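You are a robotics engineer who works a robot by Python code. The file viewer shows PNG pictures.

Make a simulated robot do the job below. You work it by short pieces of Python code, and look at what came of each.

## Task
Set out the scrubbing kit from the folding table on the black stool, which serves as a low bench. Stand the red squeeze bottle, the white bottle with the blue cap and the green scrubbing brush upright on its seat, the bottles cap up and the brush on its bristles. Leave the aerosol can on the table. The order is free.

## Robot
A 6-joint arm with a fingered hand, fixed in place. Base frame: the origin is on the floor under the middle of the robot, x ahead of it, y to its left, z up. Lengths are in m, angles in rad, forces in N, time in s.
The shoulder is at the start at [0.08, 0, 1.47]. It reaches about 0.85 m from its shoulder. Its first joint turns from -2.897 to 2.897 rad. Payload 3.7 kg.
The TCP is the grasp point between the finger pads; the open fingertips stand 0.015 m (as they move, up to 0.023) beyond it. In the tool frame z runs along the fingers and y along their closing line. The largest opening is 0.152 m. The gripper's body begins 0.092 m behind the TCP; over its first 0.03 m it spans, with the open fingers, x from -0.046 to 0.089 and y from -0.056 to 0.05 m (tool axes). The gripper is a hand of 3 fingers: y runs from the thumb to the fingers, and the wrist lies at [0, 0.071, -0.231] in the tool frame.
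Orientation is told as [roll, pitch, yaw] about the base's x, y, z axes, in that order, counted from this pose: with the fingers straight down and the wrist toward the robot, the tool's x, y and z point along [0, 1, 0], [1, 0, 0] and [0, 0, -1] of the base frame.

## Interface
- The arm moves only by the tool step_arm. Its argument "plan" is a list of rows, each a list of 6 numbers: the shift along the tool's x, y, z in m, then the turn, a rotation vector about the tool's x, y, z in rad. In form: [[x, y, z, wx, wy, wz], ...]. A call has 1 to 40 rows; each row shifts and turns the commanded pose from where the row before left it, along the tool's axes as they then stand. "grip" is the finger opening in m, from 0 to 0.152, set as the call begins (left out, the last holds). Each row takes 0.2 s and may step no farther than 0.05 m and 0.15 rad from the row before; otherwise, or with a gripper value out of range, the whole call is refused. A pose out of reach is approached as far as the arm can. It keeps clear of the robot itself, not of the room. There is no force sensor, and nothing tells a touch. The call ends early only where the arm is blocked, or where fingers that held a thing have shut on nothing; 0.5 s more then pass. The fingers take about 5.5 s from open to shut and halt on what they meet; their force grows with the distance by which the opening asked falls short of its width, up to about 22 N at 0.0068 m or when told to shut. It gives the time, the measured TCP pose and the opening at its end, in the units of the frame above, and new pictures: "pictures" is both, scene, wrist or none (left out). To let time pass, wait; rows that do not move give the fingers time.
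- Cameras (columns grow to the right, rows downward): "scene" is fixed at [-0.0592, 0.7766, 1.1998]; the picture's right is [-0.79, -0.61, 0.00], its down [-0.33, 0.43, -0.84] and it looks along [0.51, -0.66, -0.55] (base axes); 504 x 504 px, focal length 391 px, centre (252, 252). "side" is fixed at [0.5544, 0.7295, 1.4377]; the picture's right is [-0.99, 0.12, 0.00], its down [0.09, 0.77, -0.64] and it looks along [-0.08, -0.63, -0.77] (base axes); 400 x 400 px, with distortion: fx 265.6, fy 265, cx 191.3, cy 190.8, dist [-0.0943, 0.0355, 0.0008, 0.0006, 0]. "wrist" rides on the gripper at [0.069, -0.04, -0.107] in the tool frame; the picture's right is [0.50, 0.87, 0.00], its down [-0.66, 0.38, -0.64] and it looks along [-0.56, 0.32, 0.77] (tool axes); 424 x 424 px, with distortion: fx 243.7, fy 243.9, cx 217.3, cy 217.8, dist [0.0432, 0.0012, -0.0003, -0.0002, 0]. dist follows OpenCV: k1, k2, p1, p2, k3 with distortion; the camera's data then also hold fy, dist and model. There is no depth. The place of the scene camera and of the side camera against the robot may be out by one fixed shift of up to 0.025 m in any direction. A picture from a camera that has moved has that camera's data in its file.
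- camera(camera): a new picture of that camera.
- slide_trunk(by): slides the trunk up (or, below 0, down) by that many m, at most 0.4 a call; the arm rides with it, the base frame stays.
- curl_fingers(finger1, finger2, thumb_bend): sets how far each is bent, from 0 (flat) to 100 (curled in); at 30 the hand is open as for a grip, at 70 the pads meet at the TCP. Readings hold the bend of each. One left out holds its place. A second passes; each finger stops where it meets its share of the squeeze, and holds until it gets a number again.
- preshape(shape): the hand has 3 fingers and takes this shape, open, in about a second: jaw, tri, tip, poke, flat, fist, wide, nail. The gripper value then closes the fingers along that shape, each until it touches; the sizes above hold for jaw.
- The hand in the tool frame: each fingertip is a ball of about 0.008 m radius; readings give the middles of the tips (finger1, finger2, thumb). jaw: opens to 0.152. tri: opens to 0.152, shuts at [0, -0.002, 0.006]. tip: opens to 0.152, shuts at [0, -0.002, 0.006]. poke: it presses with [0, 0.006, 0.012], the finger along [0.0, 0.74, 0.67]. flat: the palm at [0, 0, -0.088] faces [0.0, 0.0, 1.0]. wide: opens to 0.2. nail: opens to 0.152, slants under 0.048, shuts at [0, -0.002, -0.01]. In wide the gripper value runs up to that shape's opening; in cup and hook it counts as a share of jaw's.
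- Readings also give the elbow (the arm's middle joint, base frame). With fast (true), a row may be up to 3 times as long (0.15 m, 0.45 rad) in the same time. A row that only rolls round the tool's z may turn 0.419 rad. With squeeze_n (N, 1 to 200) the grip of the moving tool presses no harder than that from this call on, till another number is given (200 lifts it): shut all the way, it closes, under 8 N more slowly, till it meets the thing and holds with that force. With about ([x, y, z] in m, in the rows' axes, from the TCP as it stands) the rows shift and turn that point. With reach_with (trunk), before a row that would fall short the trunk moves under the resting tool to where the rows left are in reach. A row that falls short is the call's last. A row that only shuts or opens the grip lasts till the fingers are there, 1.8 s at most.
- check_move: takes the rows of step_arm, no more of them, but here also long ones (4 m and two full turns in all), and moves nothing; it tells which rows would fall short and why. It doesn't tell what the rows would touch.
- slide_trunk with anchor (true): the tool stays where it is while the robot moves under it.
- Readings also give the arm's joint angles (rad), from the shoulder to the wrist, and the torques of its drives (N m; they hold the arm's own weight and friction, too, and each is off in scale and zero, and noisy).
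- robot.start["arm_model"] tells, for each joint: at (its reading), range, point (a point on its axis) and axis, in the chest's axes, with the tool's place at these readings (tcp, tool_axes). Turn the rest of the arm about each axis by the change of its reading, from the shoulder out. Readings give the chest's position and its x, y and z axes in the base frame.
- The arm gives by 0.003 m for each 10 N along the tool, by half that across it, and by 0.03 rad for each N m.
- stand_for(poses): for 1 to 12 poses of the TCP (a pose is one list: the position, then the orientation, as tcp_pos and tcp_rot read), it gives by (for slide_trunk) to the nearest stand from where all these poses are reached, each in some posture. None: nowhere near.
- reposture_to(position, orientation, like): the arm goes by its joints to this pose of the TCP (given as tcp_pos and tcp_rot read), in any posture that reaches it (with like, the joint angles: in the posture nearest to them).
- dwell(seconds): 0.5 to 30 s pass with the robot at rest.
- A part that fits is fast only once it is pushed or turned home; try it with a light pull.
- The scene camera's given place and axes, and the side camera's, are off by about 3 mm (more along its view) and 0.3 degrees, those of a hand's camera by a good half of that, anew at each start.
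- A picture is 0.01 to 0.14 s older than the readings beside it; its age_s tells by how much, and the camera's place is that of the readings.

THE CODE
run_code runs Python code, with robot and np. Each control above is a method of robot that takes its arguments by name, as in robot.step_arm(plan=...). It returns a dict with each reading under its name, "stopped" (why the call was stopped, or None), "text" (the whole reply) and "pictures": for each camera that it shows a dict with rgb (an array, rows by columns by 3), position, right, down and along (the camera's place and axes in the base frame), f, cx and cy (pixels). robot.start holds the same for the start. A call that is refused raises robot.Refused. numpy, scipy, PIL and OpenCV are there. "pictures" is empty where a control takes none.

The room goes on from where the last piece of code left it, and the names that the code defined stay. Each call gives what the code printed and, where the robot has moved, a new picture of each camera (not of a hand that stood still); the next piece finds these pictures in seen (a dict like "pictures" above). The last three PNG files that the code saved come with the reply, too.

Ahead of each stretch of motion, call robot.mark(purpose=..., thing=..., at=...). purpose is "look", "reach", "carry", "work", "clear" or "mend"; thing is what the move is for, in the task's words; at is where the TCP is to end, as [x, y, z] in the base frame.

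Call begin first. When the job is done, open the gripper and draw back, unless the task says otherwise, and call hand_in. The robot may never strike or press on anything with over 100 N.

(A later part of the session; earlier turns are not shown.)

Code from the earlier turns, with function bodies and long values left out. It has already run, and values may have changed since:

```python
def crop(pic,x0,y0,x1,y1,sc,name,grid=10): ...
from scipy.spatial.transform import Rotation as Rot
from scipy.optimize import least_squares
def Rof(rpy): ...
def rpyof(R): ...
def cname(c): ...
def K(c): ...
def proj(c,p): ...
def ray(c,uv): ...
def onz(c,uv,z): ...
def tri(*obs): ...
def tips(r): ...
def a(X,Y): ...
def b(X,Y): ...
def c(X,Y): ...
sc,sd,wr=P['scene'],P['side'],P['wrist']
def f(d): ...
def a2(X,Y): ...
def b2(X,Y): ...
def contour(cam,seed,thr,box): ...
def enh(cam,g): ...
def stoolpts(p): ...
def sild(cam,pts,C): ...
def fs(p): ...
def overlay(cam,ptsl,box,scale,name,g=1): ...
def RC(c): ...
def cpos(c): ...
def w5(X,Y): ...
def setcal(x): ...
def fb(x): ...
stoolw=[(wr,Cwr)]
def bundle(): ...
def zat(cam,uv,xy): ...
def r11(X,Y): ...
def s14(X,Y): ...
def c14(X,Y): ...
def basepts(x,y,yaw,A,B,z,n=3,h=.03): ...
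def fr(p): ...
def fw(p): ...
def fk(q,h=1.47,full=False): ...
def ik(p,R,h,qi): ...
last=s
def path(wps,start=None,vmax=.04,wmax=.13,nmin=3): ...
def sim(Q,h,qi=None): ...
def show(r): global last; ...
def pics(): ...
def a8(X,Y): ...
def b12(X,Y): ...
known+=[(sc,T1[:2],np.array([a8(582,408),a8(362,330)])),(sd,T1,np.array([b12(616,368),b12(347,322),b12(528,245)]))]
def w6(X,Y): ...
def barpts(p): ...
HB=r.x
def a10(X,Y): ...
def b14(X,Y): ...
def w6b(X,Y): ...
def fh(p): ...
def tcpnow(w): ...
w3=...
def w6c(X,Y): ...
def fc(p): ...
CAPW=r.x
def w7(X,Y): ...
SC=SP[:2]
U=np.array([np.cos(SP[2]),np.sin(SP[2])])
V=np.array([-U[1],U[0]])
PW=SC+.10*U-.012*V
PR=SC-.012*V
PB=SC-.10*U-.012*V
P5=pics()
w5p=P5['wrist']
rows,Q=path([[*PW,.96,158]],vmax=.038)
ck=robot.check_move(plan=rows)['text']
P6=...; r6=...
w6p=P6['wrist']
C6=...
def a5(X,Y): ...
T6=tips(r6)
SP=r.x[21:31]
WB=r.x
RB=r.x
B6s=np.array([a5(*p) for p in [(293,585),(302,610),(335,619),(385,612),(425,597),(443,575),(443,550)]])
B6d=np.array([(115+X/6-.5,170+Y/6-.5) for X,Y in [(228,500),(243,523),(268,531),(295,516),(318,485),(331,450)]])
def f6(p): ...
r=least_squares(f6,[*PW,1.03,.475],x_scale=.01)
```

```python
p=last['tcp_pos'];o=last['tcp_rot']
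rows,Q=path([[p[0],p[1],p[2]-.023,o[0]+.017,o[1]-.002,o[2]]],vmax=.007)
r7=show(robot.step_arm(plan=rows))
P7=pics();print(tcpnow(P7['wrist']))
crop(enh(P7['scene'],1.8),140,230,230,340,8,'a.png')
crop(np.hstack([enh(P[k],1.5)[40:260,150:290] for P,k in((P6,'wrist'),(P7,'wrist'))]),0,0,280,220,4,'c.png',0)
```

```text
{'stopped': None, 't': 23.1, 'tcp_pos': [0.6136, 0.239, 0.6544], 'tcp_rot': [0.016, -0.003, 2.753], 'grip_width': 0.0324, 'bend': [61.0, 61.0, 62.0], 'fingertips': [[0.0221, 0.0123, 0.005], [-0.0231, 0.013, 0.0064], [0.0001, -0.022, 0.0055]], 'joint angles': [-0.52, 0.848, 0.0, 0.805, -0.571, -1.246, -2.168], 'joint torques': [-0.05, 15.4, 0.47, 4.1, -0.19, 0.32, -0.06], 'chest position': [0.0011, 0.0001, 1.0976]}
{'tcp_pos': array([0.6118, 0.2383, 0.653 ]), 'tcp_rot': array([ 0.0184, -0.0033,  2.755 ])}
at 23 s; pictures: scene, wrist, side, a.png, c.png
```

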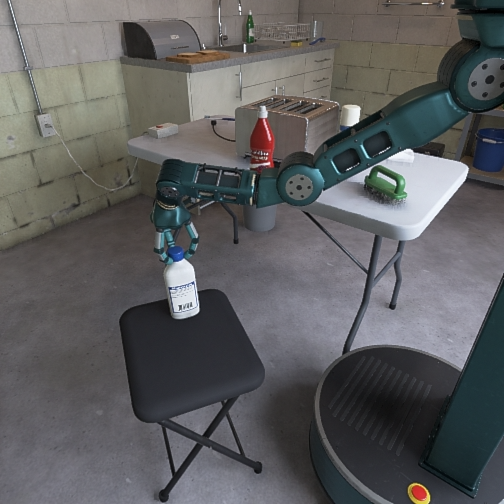

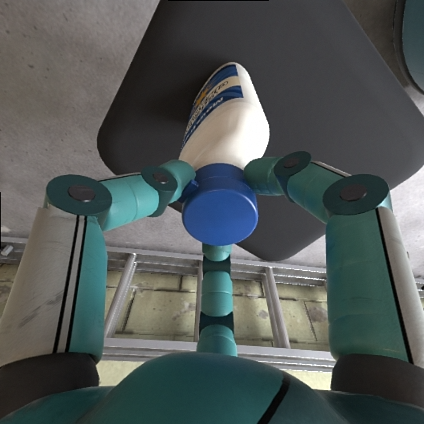

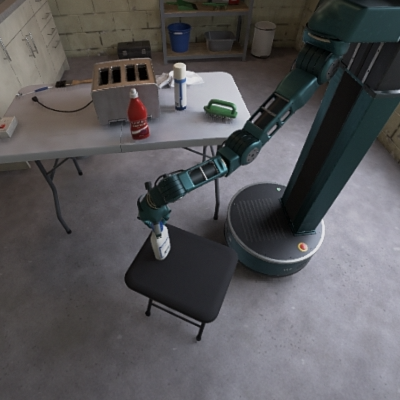

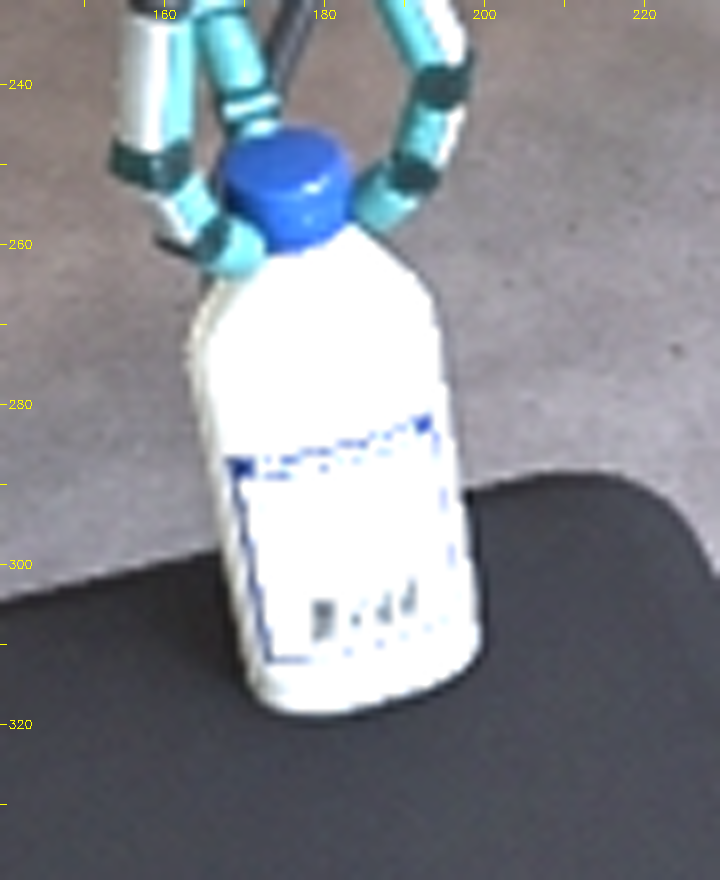

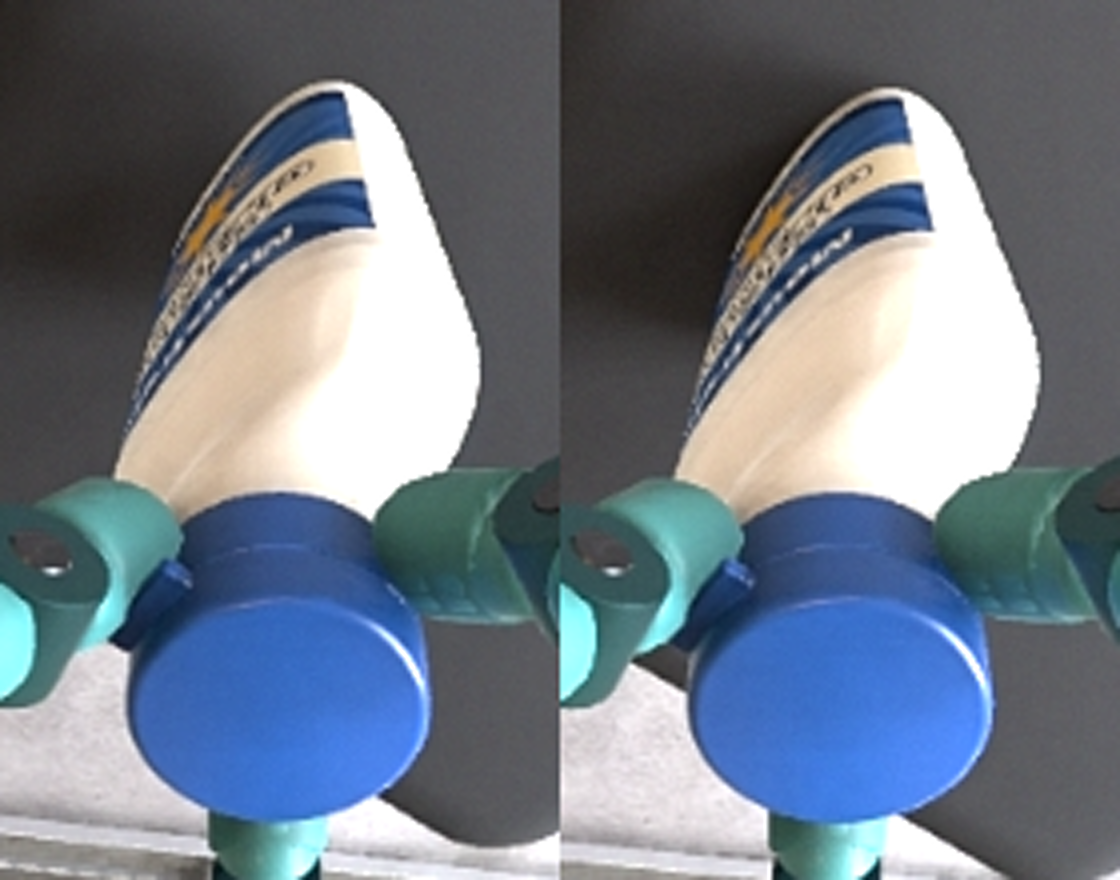

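```python
robot.mark(purpose='clear',thing='white bottle with the blue cap',at=[.614,.239,.915])
show(robot.step_arm(plan=[[0]*6],grip=.075))
r8=show(robot.slide_trunk(by=.26))
P8=pics()
crop(P8['scene'],330,140,440,215,10,'a.png',5)
crop(enh(P8['side'],1.2),185,70,260,130,14,'b.png',5)
crop(enh(P8['scene'],1.3),140,230,230,340,8,'c.png')
```

```text
{'stopped': None, 't': 24.4, 'tcp_pos': [0.6122, 0.2393, 0.6511], 'tcp_rot': [0.02, -0.005, 2.754], 'grip_width': 0.0752, 'bend': [49.0, 50.0, 51.0], 'fingertips': [[0.0423, 0.0243, 0.0065], [-0.0389, 0.0233, 0.0056], [-0.0006, -0.0452, 0.0064]], 'joint angles': [-0.52, 0.846, 0.0, 0.798, -0.572, -1.241, -2.164], 'joint torques': [-0.11, 17.69, 0.34, 4.69, -0.4, 0.41, -0.05], 'chest position': [0.0015, 0.0002, 1.0975]}
{'stopped': None, 't': 28.4, 'tcp_pos': [0.6139, 0.24, 0.9103], 'tcp_rot': [0.02, -0.005, 2.754], 'grip_width': 0.075, 'bend': [50.0, 50.0, 50.0], 'fingertips': [[0.0397, 0.0219, 0.006], [-0.0389, 0.0233, 0.0056], [0.0002, -0.0456, 0.0061]], 'joint angles': [-0.522, 0.846, 0.0, 0.801, -0.572, -1.244, -2.166], 'joint torques': [-0.16, 17.07, 0.39, 4.61, -0.33, 0.33, -0.08], 'chest position': [0.0001, 0.0003, 1.3561]}
at 28 s; pictures: scene, wrist, side, a.png, b.png, c.png
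```

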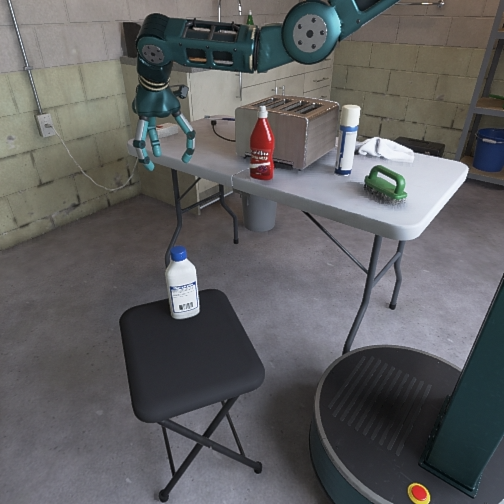

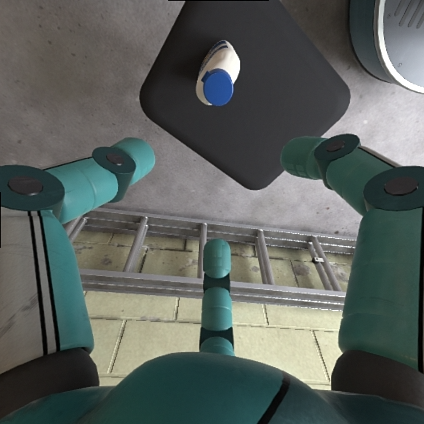

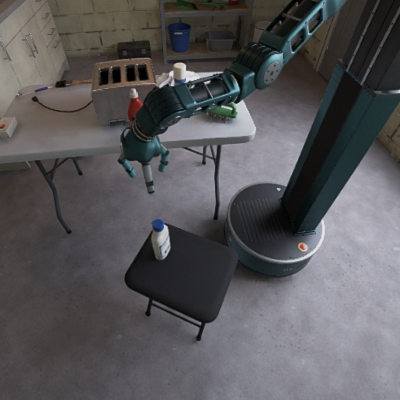

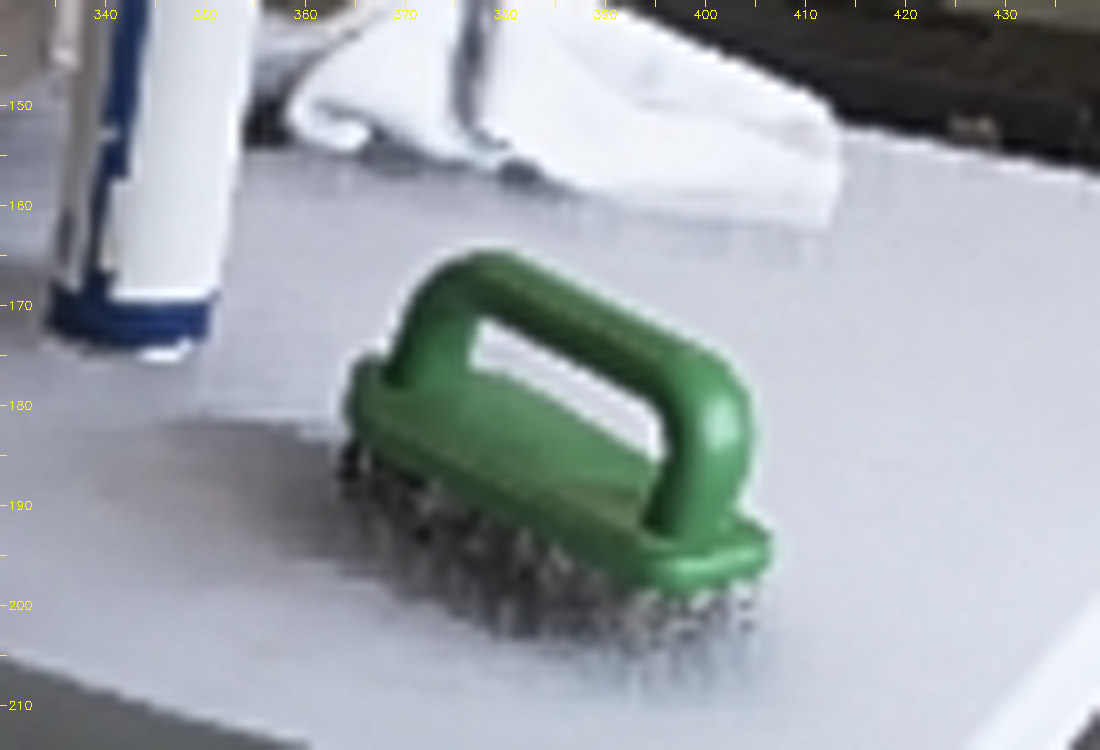

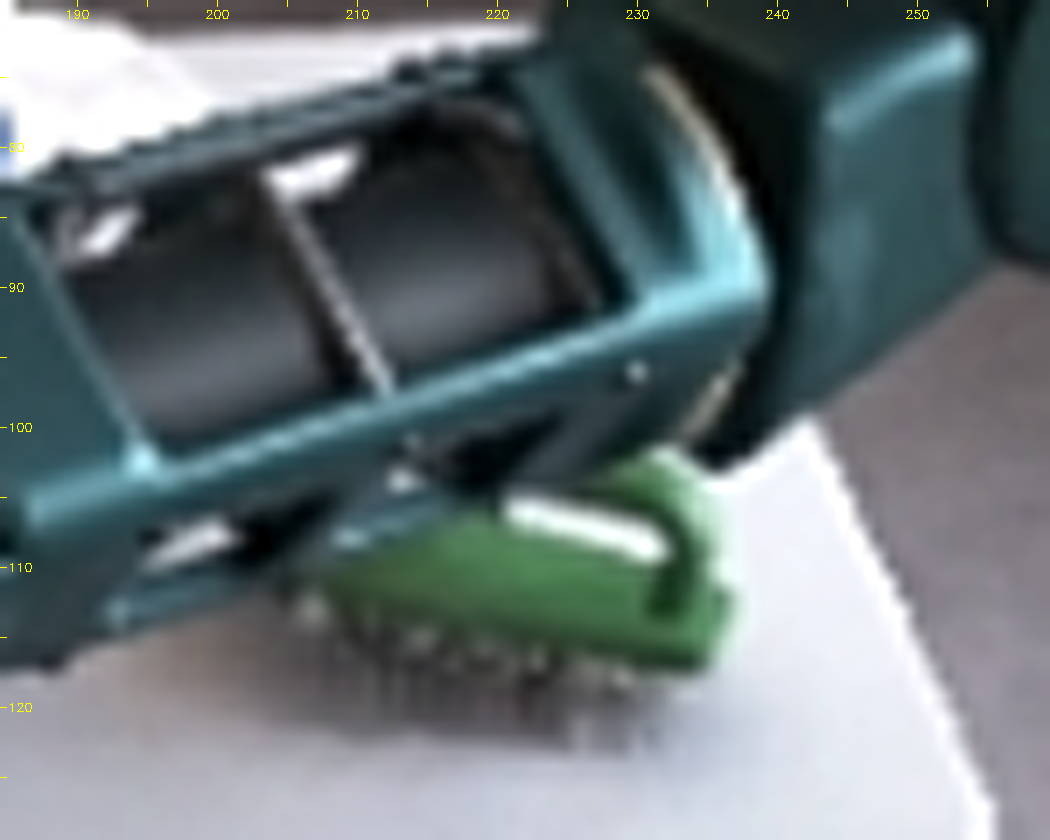

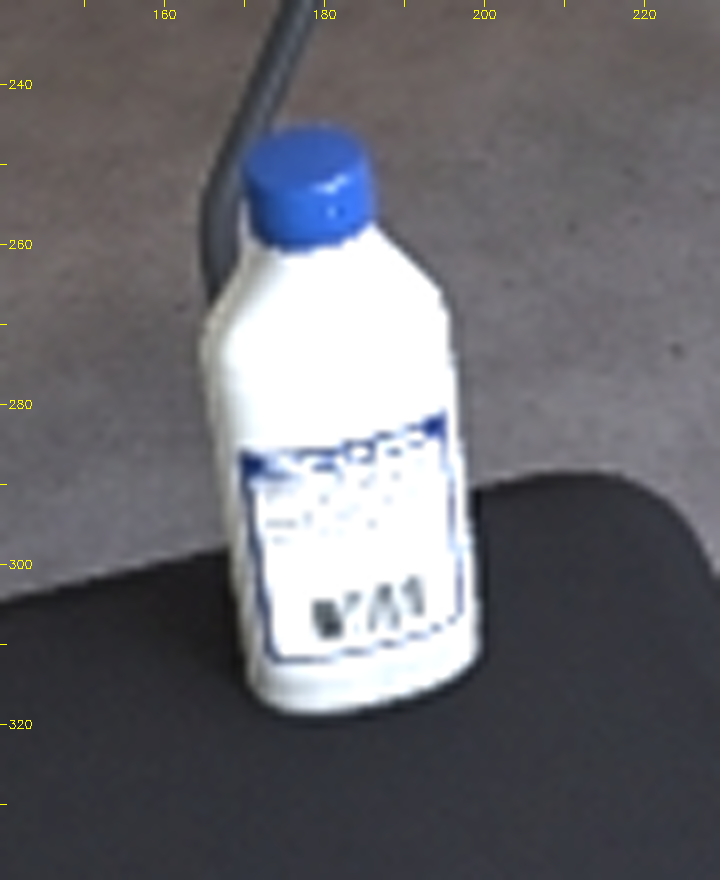

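```python
def barpts(p,x0=.2847):
    y,z,yaw,wy,wz=p;t=np.linspace(0,2*np.pi,40,endpoint=False)
    o=[np.c_[np.full(40,L),wy*np.cos(t),wz*np.sin(t)] for L in(-.07,.07)]
    return np.vstack(o)@Rot.from_euler('z',yaw).as_matrix().T+[x0,y,z]
r=least_squares(fh,[-.291,*HB[1:]],x_scale=.01);print(r.x,np.degrees(r.x[2]),r.fun.round(1));HB2=r.x
yawB=np.degrees(HB2[2])+90;GB=np.array([.2847,HB2[0]])+.007*np.array([np.cos(np.radians(yawB)),np.sin(np.radians(yawB))]);print(GB,yawB)
rows,Q=path([[.46,-.03,.895,112],[*GB,.835,yawB]],vmax=.042)
sim(Q,1.356);ck=robot.check_move(plan=rows)['text'];print(ck)
if ck.startswith('every row') and abs(yawB-59.5)<4 and abs(HB2[0]+.291)<.005:
    robot.mark(purpose='reach',thing='green scrubbing brush',at=[*GB,.792])
    r9=show(robot.step_arm(plan=rows))
    P9=pics();w9=P9['wrist'];n9=tcpnow(w9);print(n9)
    q=barpts(HB2);overlay(w9,np.vstack([q[:40]*k+q[40:]*(1-k) for k in(.3,.5,.7)]),(100,20,340,280),4,'c.png')
```

```text
[-0.2944  0.7858 -0.5359  0.0137  0.0086] -30.704582404088104 [-0.1  0.3  0.3  0.1 -0.1 -0.1 -0.3  0.1  0.4  0.3 -0.2 -0.7 -0.2 -0.3
 -0.3  0.6  0.2  0.   0.3  0. ]
[ 0.2883 -0.2884] 59.2954175959119
[0.614 0.24  0.91 ] 158 [-0.52  0.85  0.    0.8  -0.57 -1.24 -2.16] 0.0 [0.32 0.14 1.16]
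[0.61  0.232 0.91 ] 157 [-0.51  0.81  0.    0.87 -0.57 -1.28 -2.17] 0.0 [0.32 0.13 1.15]
[0.596 0.207 0.91 ] 153 [-0.49  0.72  0.    1.04 -0.58 -1.37 -2.18] 0.0 [0.3  0.12 1.12]
[0.574 0.166 0.909] 146 [-0.44  0.61  0.    1.26 -0.59 -1.49 -2.18] 0.0 [0.28 0.1  1.1 ]
[0.552 0.126 0.907] 140 [-0.39  0.51  0.    1.44 -0.61 -1.58 -2.17] 0.0 [0.26 0.08 1.08]
[0.529 0.086 0.905] 133 [-0.33  0.42  0.    1.57 -0.63 -1.66 -2.15] 0.0 [0.24 0.06 1.06]
[0.506 0.046 0.902] 126 [-0.26  0.34  0.    1.69 -0.65 -1.71 -2.14] 0.0 [0.22 0.04 1.05]
[0.482 0.007 0.898] 119 [-0.19  0.28  0.    1.78 -0.67 -1.75 -2.12] 0.0 [0.21 0.02 1.04]
[ 0.459 -0.032  0.895] 112 [-0.1   0.22  0.    1.86 -0.68 -1.78 -2.1 ] 0.0 [0.19 0.01 1.03]
[ 0.435 -0.071  0.89 ] 104 [ 0.01  0.16  0.    1.91 -0.69 -1.8  -2.09] 0.0 [ 0.17 -0.    1.03]
[ 0.41  -0.109  0.884] 97 [ 0.12  0.12  0.    1.94 -0.7  -1.8  -2.07] 0.0 [ 0.16 -0.01  1.02]
[ 0.385 -0.147  0.876] 89 [ 0.24  0.09  0.    1.95 -0.69 -1.79 -2.05] 0.0 [ 0.14 -0.02  1.02]
[ 0.36  -0.185  0.866] 82 [ 0.38  0.07  0.    1.93 -0.69 -1.76 -2.02] 0.0 [ 0.14 -0.02  1.02]
[ 0.335 -0.222  0.856] 74 [ 0.51  0.07  0.    1.89 -0.69 -1.73 -2.  ] 0.0 [ 0.13 -0.03  1.02]
[ 0.309 -0.259  0.844] 66 [ 0.65  0.09  0.    1.83 -0.68 -1.7  -1.96] 0.0 [ 0.13 -0.04  1.02]
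[ 0.294 -0.281  0.837] 61 [ 0.73  0.11  0.    1.78 -0.68 -1.68 -1.94] 0.0 [ 0.13 -0.05  1.02]
[ 0.288 -0.288  0.835] 59 [ 0.75  0.11  0.    1.76 -0.68 -1.67 -1.93] 0.0 [ 0.13 -0.05  1.02]
every row is in reach
fingertips at the last pose, as now bent (base frame): [[0.266, -0.249, 0.829], [0.333, -0.289, 0.829], [0.265, -0.329, 0.829]]
{'stopped': None, 't': 32.0, 'tcp_pos': [0.2877, -0.2901, 0.8357], 'tcp_rot': [-0.002, 0.001, 1.04], 'grip_width': 0.075, 'bend': [50.0, 50.0, 50.0], 'fingertips': [[0.0397, 0.0219, 0.006], [-0.0389, 0.0233, 0.0056], [0.0002, -0.0456, 0.0061]], 'joint angles': [0.756, 0.113, 0.0, 1.761, -0.677, -1.663, -1.934], 'joint torques': [-0.54, 8.0, 0.32, 3.98, -0.55, 0.4, -0.02], 'chest position': [0.0, -0.0001, 1.3561]}
{'tcp_pos': array([ 0.2865, -0.2883,  0.8341]), 'tcp_rot': array([-0.0018, -0.003 ,  1.0399])}
at 32 s; pictures: scene, wrist, side, c.png
```

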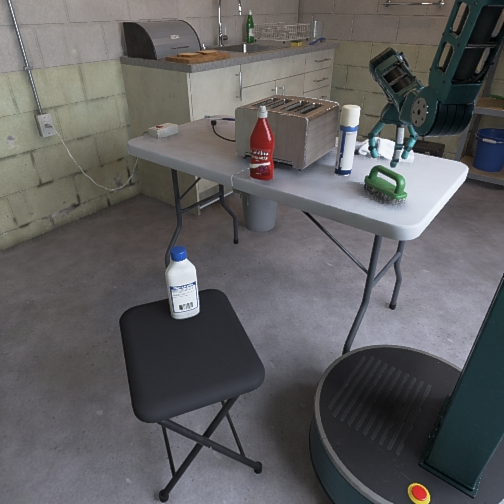

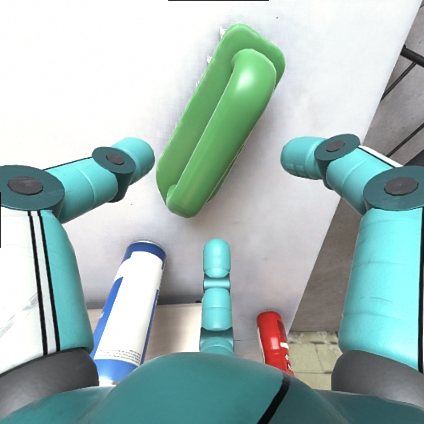

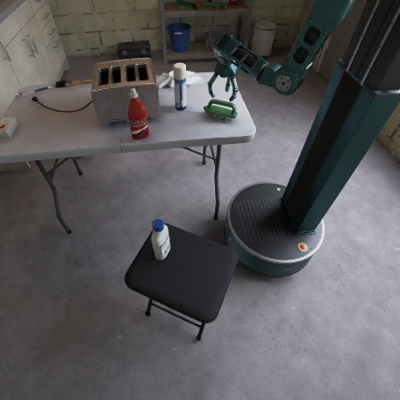

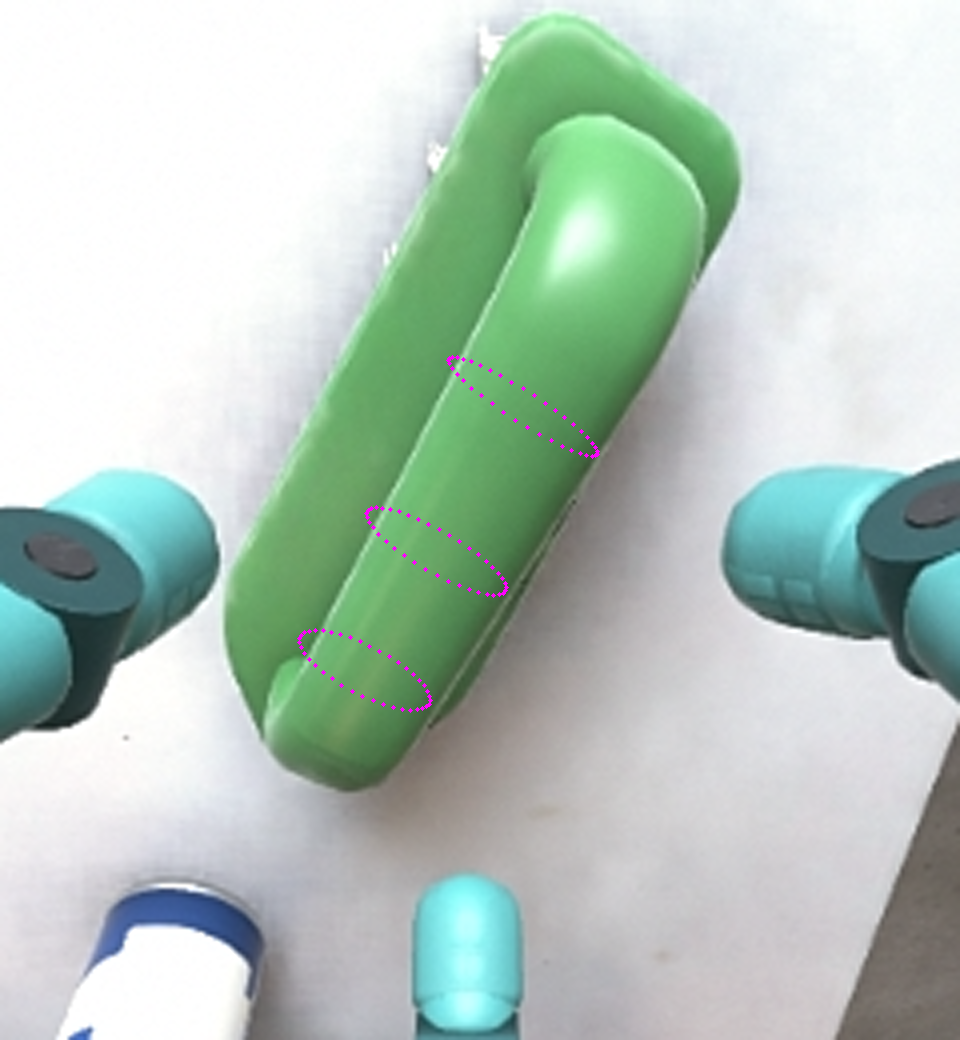

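```python
def avg(r,n): return {'tcp_pos':(np.array(r['tcp_pos'])+n['tcp_pos'])/2,'tcp_rot':(np.array(r['tcp_rot'])+n['tcp_rot'])/2}
rows,Q=path([[*GB,.7915,yawB]],start=avg(r9,n9),vmax=.018)
show(robot.step_arm(plan=rows))
w=robot.camera(camera='wrist')['pictures']['wrist'];print(tcpnow(w))
q=barpts(HB2);ax=np.array([(q[:40]*k+q[40:]*(1-k)).mean(0) for k in(.35,.5,.7)]);uv=proj(w,ax).round().astype(int)
col=w['rgb'][uv[:,1],uv[:,0]].astype(int);print(col)
if np.all(col[:,1]>col[:,2]+30):
    r10=show(robot.step_arm(plan=[[0]*6],grip=0))
P10=pics();w10=P10['wrist'];n10=tcpnow(w10);print(n10)
overlay(P10['scene'],tips(last),(330,120,440,215),9,'a.png')
overlay(w10,np.vstack([q[:40]*k+q[40:]*(1-k) for k in(.3,.5,.7)]),(100,50,340,290),4,'c.png')
```

```text
{'stopped': None, 't': 33.2, 'tcp_pos': [0.2897, -0.2866, 0.7905], 'tcp_rot': [-0.001, -0.001, 1.032], 'grip_width': 0.075, 'bend': [50.0, 50.0, 50.0], 'fingertips': [[0.0397, 0.0219, 0.006], [-0.0389, 0.0233, 0.0056], [0.0002, -0.0456, 0.0061]], 'joint angles': [0.747, 0.106, 0.0, 1.602, -0.679, -1.545, -1.817], 'joint torques': [-0.08, 7.4, 0.47, 4.57, -0.51, 0.35, -0.05], 'chest position': [-0.0001, -0.0, 1.3561]}
{'tcp_pos': array([ 0.2897, -0.2875,  0.7907]), 'tcp_rot': array([-0.0005, -0.001 ,  1.0314])}
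[[115 168 104]
 [110 168 103]
 [ 95 162  98]]
{'stopped': None, 't': 36.5, 'tcp_pos': [0.2902, -0.288, 0.7922], 'tcp_rot': [-0.002, 0.001, 1.033], 'grip_width': 0.0303, 'bend': [71.0, 71.0, 59.0], 'fingertips': [[0.0075, 0.0055, 0.0019], [-0.0085, 0.0044, 0.0012], [-0.0005, -0.0317, 0.0069]], 'joint angles': [0.745, 0.106, 0.0, 1.604, -0.682, -1.545, -1.817], 'joint torques': [-0.58, 6.44, 0.36, 3.96, -0.22, 0.17, -0.03], 'chest position': [-0.0002, 0.0001, 1.3562]}
{'tcp_pos': array([ 0.2888, -0.2882,  0.7918]), 'tcp_rot': array([0.    , 0.0034, 1.0303])}
at 37 s; pictures: scene, wrist, side, a.png, c.png
```

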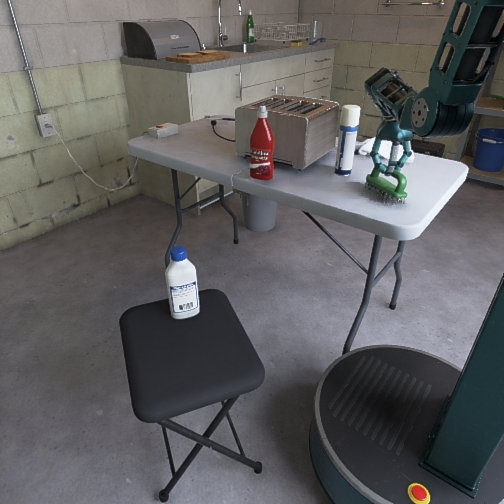

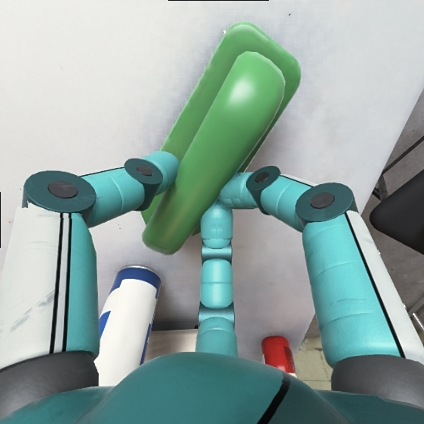

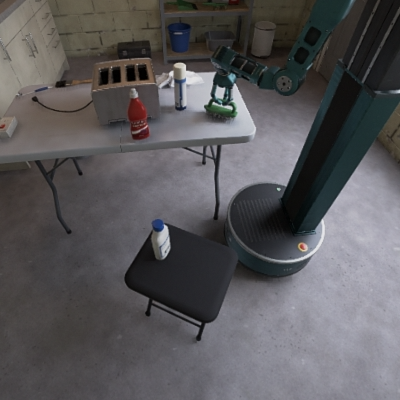

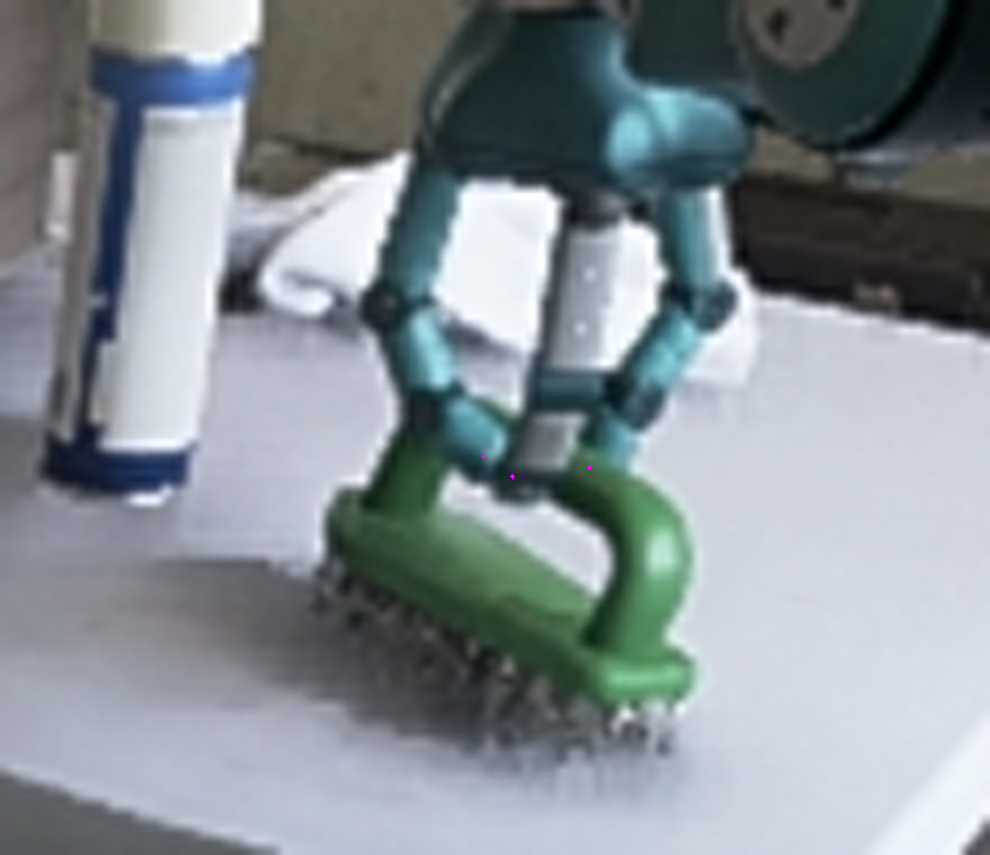

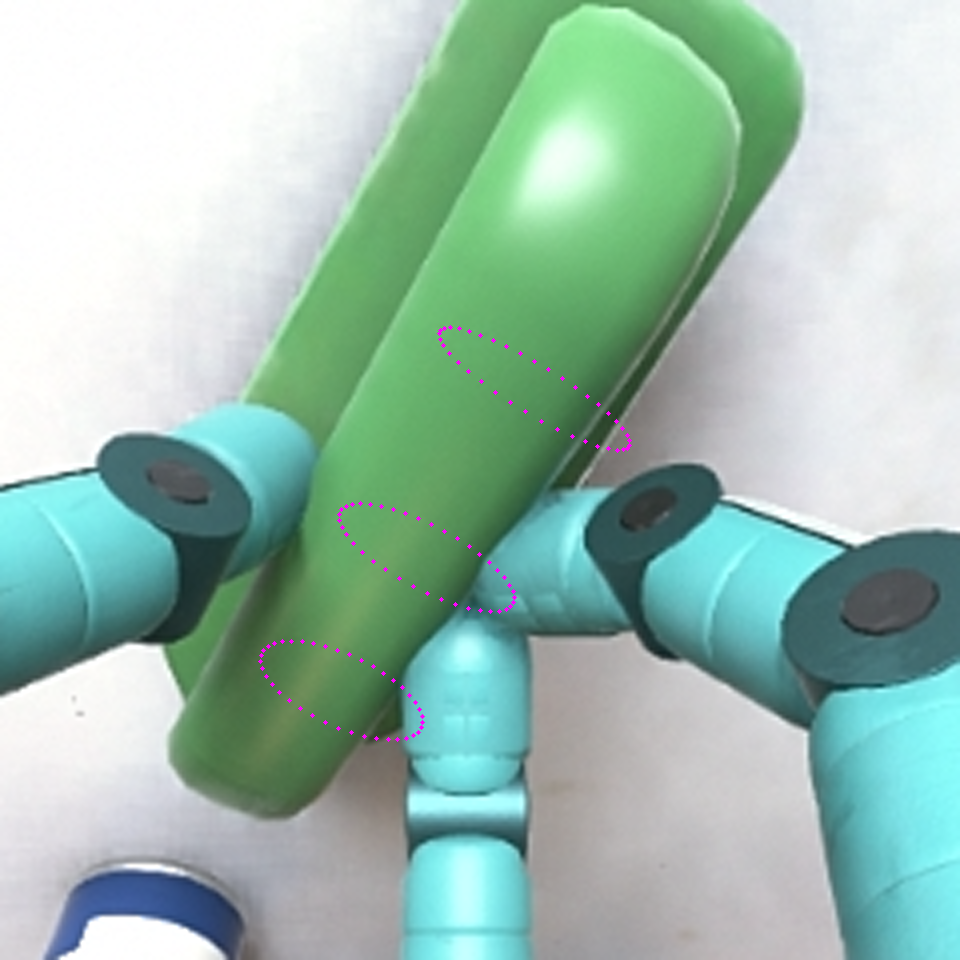

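```python
robot.mark(purpose='carry',thing='green scrubbing brush',at=[*PB,.535])
p=last['tcp_pos']
rows,Q=path([[p[0],p[1]+.003,.85,yawB]],vmax=.02)
r11=show(robot.step_arm(plan=rows))
P11=pics();w11=P11['wrist'];n11=tcpnow(w11);print(n11)
crop(P11['scene'],350,125,430,200,12,'a.png',5)
crop(enh(P11['side'],1.2),190,65,260,125,14,'b.png',5)
crop(w11,110,10,330,270,4,'c.png',10)
```

```text
{'stopped': None, 't': 37.8, 'tcp_pos': [0.2897, -0.2849, 0.8493], 'tcp_rot': [-0.001, -0.002, 1.033], 'grip_width': 0.0302, 'bend': [71.0, 71.0, 59.0], 'fingertips': [[0.0082, 0.0049, 0.0031], [-0.008, 0.004, 0.0016], [-0.0005, -0.0317, 0.0069]], 'joint angles': [0.742, 0.119, 0.0, 1.81, -0.688, -1.717, -1.951], 'joint torques': [0.1, 8.6, 0.5, 4.33, -0.47, 0.43, -0.02], 'chest position': [0.0, -0.0002, 1.3561]}
{'tcp_pos': array([ 0.2887, -0.2837,  0.8492]), 'tcp_rot': array([-0.0001, -0.    ,  1.0317])}
at 38 s; pictures: scene, wrist, side, a.png, b.png, c.png
```

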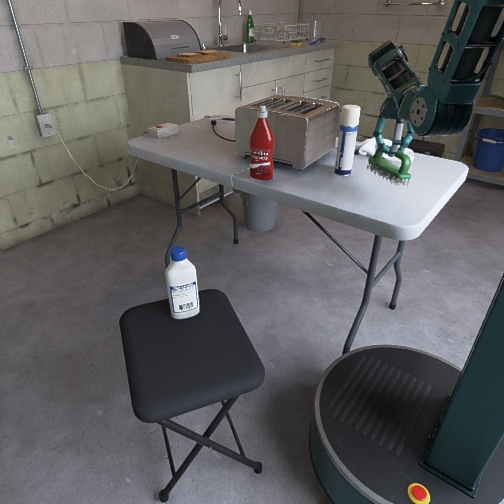

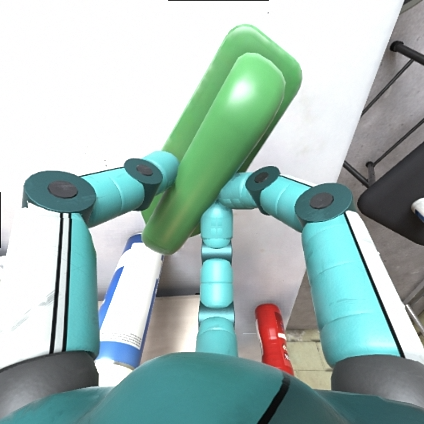

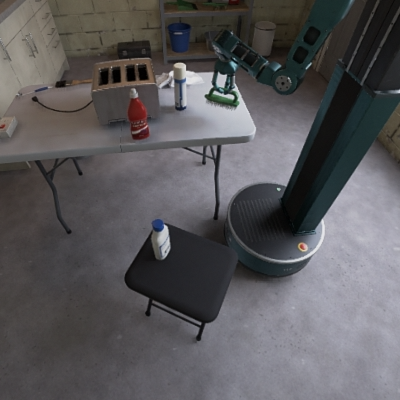

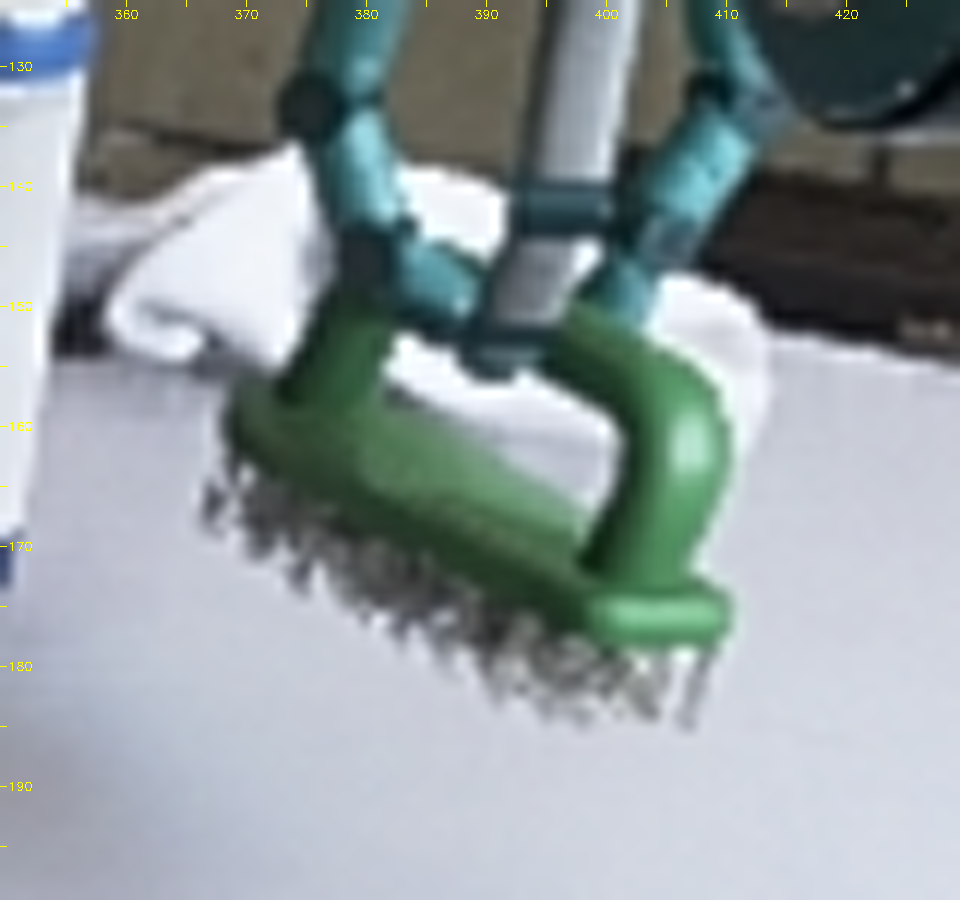

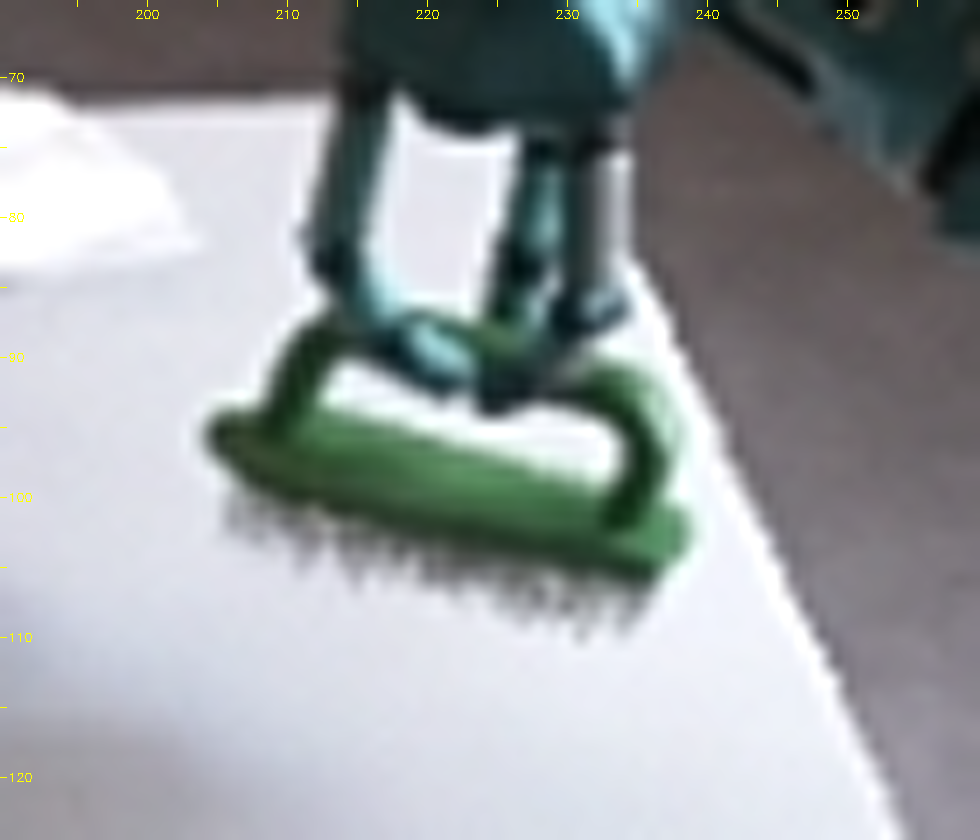

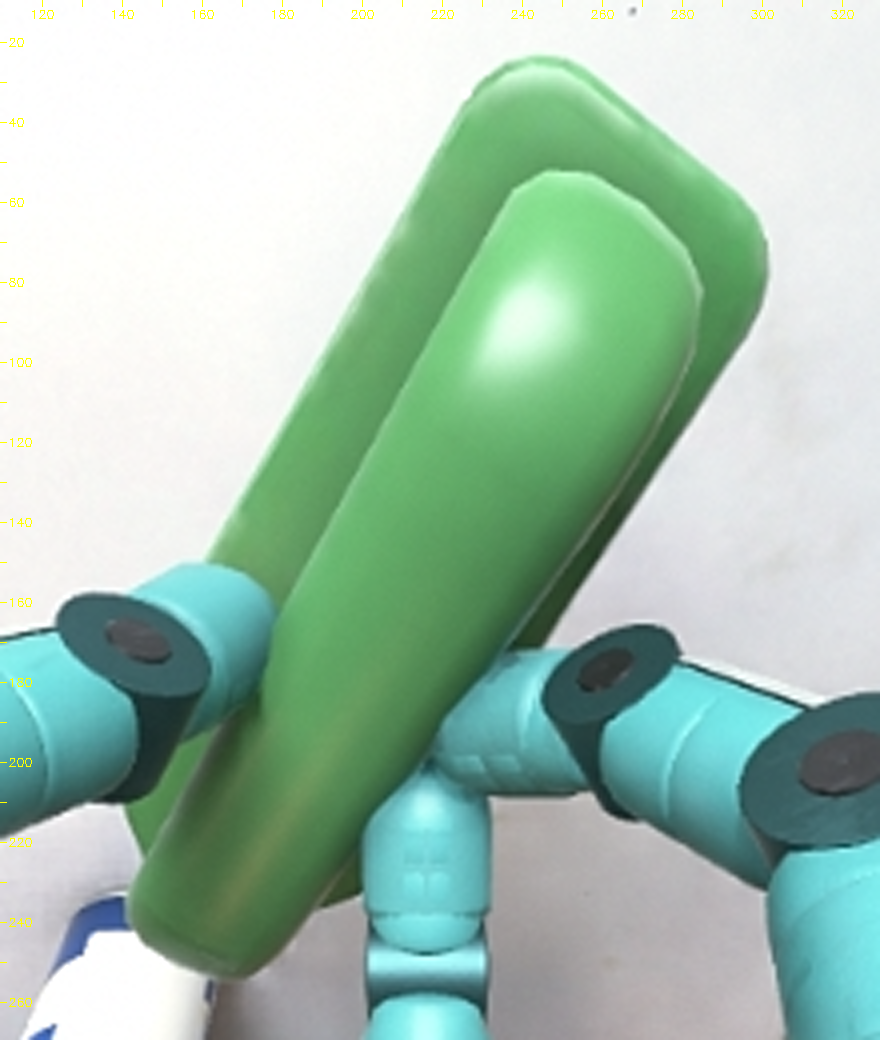

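```python
def w9c(X,Y): return (100+X/4-.5,20+Y/4-.5)
def w11c(X,Y): return (110+X/4-.5,10+Y/4-.5)
def a12(X,Y): return (350+X/12-.5,125+Y/12-.5)
def b14b(X,Y): return (190+X/14-.5,65+Y/14-.5)
Ob=np.array([.2847,HB2[0],HB2[1]]);Rb=Rot.from_euler('z',HB2[2]).as_matrix()
pl9=[w9c(*p) for p in [(552,12),(585,20),(660,72),(725,125),(741,175),(735,215),(700,285),(520,25),(490,70),(420,205),(330,380),(240,555),(224,610),(232,665),(262,735),(465,685),(435,725)]]
PLATE=np.array([Rb.T@(onz(w9,u,.7415)-Ob) for u in pl9]+[Rb.T@(np.array([.2909,-.3583,.7401])+[.0717,.0206,0]-Ob)]);print(PLATE)
BAR=(barpts(HB2)-Ob)@Rb
pl11=np.array([w11c(*p) for p in [(535,55),(570,62),(650,125),(745,200),(768,260),(755,325),(690,415),(620,520),(560,615),(480,80),(440,150),(350,305),(260,465),(212,550)]])
h11=np.array([w11c(*p) for p in [(400,385),(340,500),(290,595),(200,765),(630,478),(560,578),(500,660),(340,865)]])
kp=[(tri((sc,a10(690,570)),(sd,b14(703,655)))[0],a12(622,612),b14b(652,555)),
    (tri((sc,a10(765,547)),(sd,b14(730,602)))[0],a12(727,612),b14b(683,520)),
    (tri((sc,a10(700,385)),(sd,b14(675,495)))[0],a12(665,395),b14b(632,392))]
def fp(x):
    R=Rb@Rot.from_rotvec(x[3:]).as_matrix();res=[sild(w11,PLATE@R.T+x[:3],pl11),sild(w11,BAR@R.T+x[:3],h11)]
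    for P_,u1,u2 in kp:
        q=R@Rb.T@(P_-Ob)+x[:3];res+=[proj(sc,q)-u1,proj(sd,q)-u2]
    return np.concatenate(res)
r=least_squares(fp,np.r_[Ob+[0,0,.06],.15,0,0],x_scale=[.01]*3+[.1]*3);print(r.x,np.degrees(r.x[3:]),r.fun.round(1))
st=avg(r11,n11);Rt=Rof(st['tcp_rot'])
R_tb=Rt.T@Rb@Rot.from_rotvec(r.x[3:]).as_matrix();p_tb=Rt.T@(r.x[:3]-st['tcp_pos']);print(p_tb)
```

```text
[[-0.069  -0.0188 -0.0443]
 [-0.0708 -0.0137 -0.0443]
 [-0.0716  0.0005 -0.0443]
 [-0.0715  0.0143 -0.0443]
 [-0.0675  0.0213 -0.0443]
 [-0.0625  0.0243 -0.0443]
 [-0.0508  0.0261 -0.0443]
 [-0.0652 -0.0223 -0.0443]
 [-0.058  -0.0236 -0.0443]
 [-0.0359 -0.0247 -0.0443]
 [-0.0012 -0.0261 -0.0443]
 [ 0.0427 -0.0277 -0.0443]
 [ 0.0576 -0.0258 -0.0443]
 [ 0.0708 -0.0188 -0.0443]
 [ 0.0868 -0.0045 -0.0443]
 [ 0.0475  0.0326 -0.0443]
 [ 0.0618  0.0321 -0.0443]
 [ 0.0891  0.0025 -0.0457]]
[ 0.2844 -0.2968  0.8413  0.1068  0.0575 -0.0235] [ 6.1168  3.2944 -1.3484] [-0.3  0.3 -0.8 -0.   1.   1.5 -0.8 -0.4  0.5 -0.1 -1.1  0.3  1.2  1.7
  0.4 -0.4 -1.  -1.9 -1.8 -0.4  0.1 -0.4  0.3  1.3  0.5  0.5 -0.5 -0.3
  0.3 -0.1 -0.9 -0.1 -0.5  0.2]
[-0.0023 -0.0132  0.0079]
at 38 s; pictures: none, as the robot has not moved
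```

```python
R_tb=Rt.T@Rb@Rot.from_rotvec(np.radians([8.5,2.3,-1.3])).as_matrix()
Rgoal=Rot.from_euler('z',SP[2]+np.pi/2).as_matrix()@R_tb.T
og=rpyof(Rgoal);pg=np.r_[PB,0]-Rgoal@p_tb;print(og,pg)
rows,Q=path([[pg[0],pg[1],.835,*og]],start=st,vmax=.038)
q=sim(Q[::3],1.356);sim([np.r_[pg[:2],.525,og]],1.081,q)
ck=robot.check_move(plan=rows)['text'];print(len(rows),ck)
if ck.startswith('every row'):
    show(robot.step_arm(plan=rows))
    if last['stopped'] is None and last['grip_width']>.022:
        r12=show(robot.slide_trunk(by=.56-last['tcp_pos'][2]))
    P12=pics();w12=P12['wrist'];n12=tcpnow(w12)
    crop(enh(P12['scene'],1.5),140,280,260,390,8,'a.png')
    crop(enh(P12['side'],1.8),170,230,245,310,12,'b.png')
    crop(w12,110,10,330,270,4,'c.png',10)
```

```text
[-0.0397  0.1477  2.6218] [0.4295 0.3491 0.0058]
[ 0.289 -0.284  0.849] 59 [ 0.74  0.12  0.    1.81 -0.69 -1.72 -1.95] 0.0 [ 0.14 -0.05  1.02]
[ 0.305 -0.211  0.848] 70 [ 0.51 -0.01  0.    1.96 -0.72 -1.75 -1.93] 0.0 [ 0.11 -0.01  1.01]
[ 0.332 -0.089  0.845] 87 [ 0.03 -0.12  0.    2.04 -0.78 -1.83 -1.8 ] 0.0 [0.08 0.   1.01]
[0.359 0.032 0.842] 105 [-0.43 -0.05  0.    1.96 -0.82 -1.91 -1.68] 0.0 [0.1  0.01 1.01]
[0.386 0.154 0.839] 122 [-0.74  0.13  0.    1.72 -0.84 -1.87 -1.64] 0.0 [0.14 0.05 1.02]
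[0.413 0.276 0.837] 140 [-0.93  0.36  0.    1.36 -0.84 -1.69 -1.62] 0.0 [0.17 0.12 1.05]
[0.429 0.349 0.835] 150 [-1.    0.54  0.    1.06 -0.84 -1.52 -1.6 ] 0.0 [0.19 0.17 1.08]
[0.429 0.349 0.525] 150 [-1.    0.57  0.    0.87 -0.86 -1.41 -1.48] 0.0 [0.2  0.18 0.81]
18 every row is in reach
fingertips at the last pose, as now bent (base frame): [[0.422, 0.343, 0.832], [0.431, 0.357, 0.834], [0.458, 0.332, 0.833]]
{'stopped': None, 't': 41.9, 'tcp_pos': [0.4314, 0.3488, 0.8359], 'tcp_rot': [-0.04, 0.145, 2.621], 'grip_width': 0.0298, 'bend': [71.0, 71.0, 59.0], 'fingertips': [[0.0082, 0.0049, 0.0031], [-0.0073, 0.0048, 0.0006], [-0.0005, -0.0317, 0.0069]], 'joint angles': [-0.991, 0.546, 0.0, 1.047, -0.841, -1.513, -1.602], 'joint torques': [0.18, 13.88, 0.41, 4.83, -0.7, 0.22, -0.01], 'chest position': [0.0, 0.0003, 1.3561]}
{'stopped': None, 't': 45.8, 'tcp_pos': [0.4313, 0.3497, 0.5617], 'tcp_rot': [-0.04, 0.145, 2.619], 'grip_width': 0.031, 'bend': [71.0, 71.0, 59.0], 'fingertips': [[0.0085, 0.0051, 0.003], [-0.0083, 0.0058, 0.0018], [-0.0005, -0.0317, 0.0069]], 'joint angles': [-0.991, 0.545, 0.0, 1.049, -0.84, -1.513, -1.602], 'joint torques': [-0.31, 14.83, 0.4, 4.24, -0.8, 0.29, 0.02], 'chest position': [0.0009, 0.0008, 1.0816]}
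at 46 s; pictures: scene, wrist, side, a.png, b.png, c.png
```

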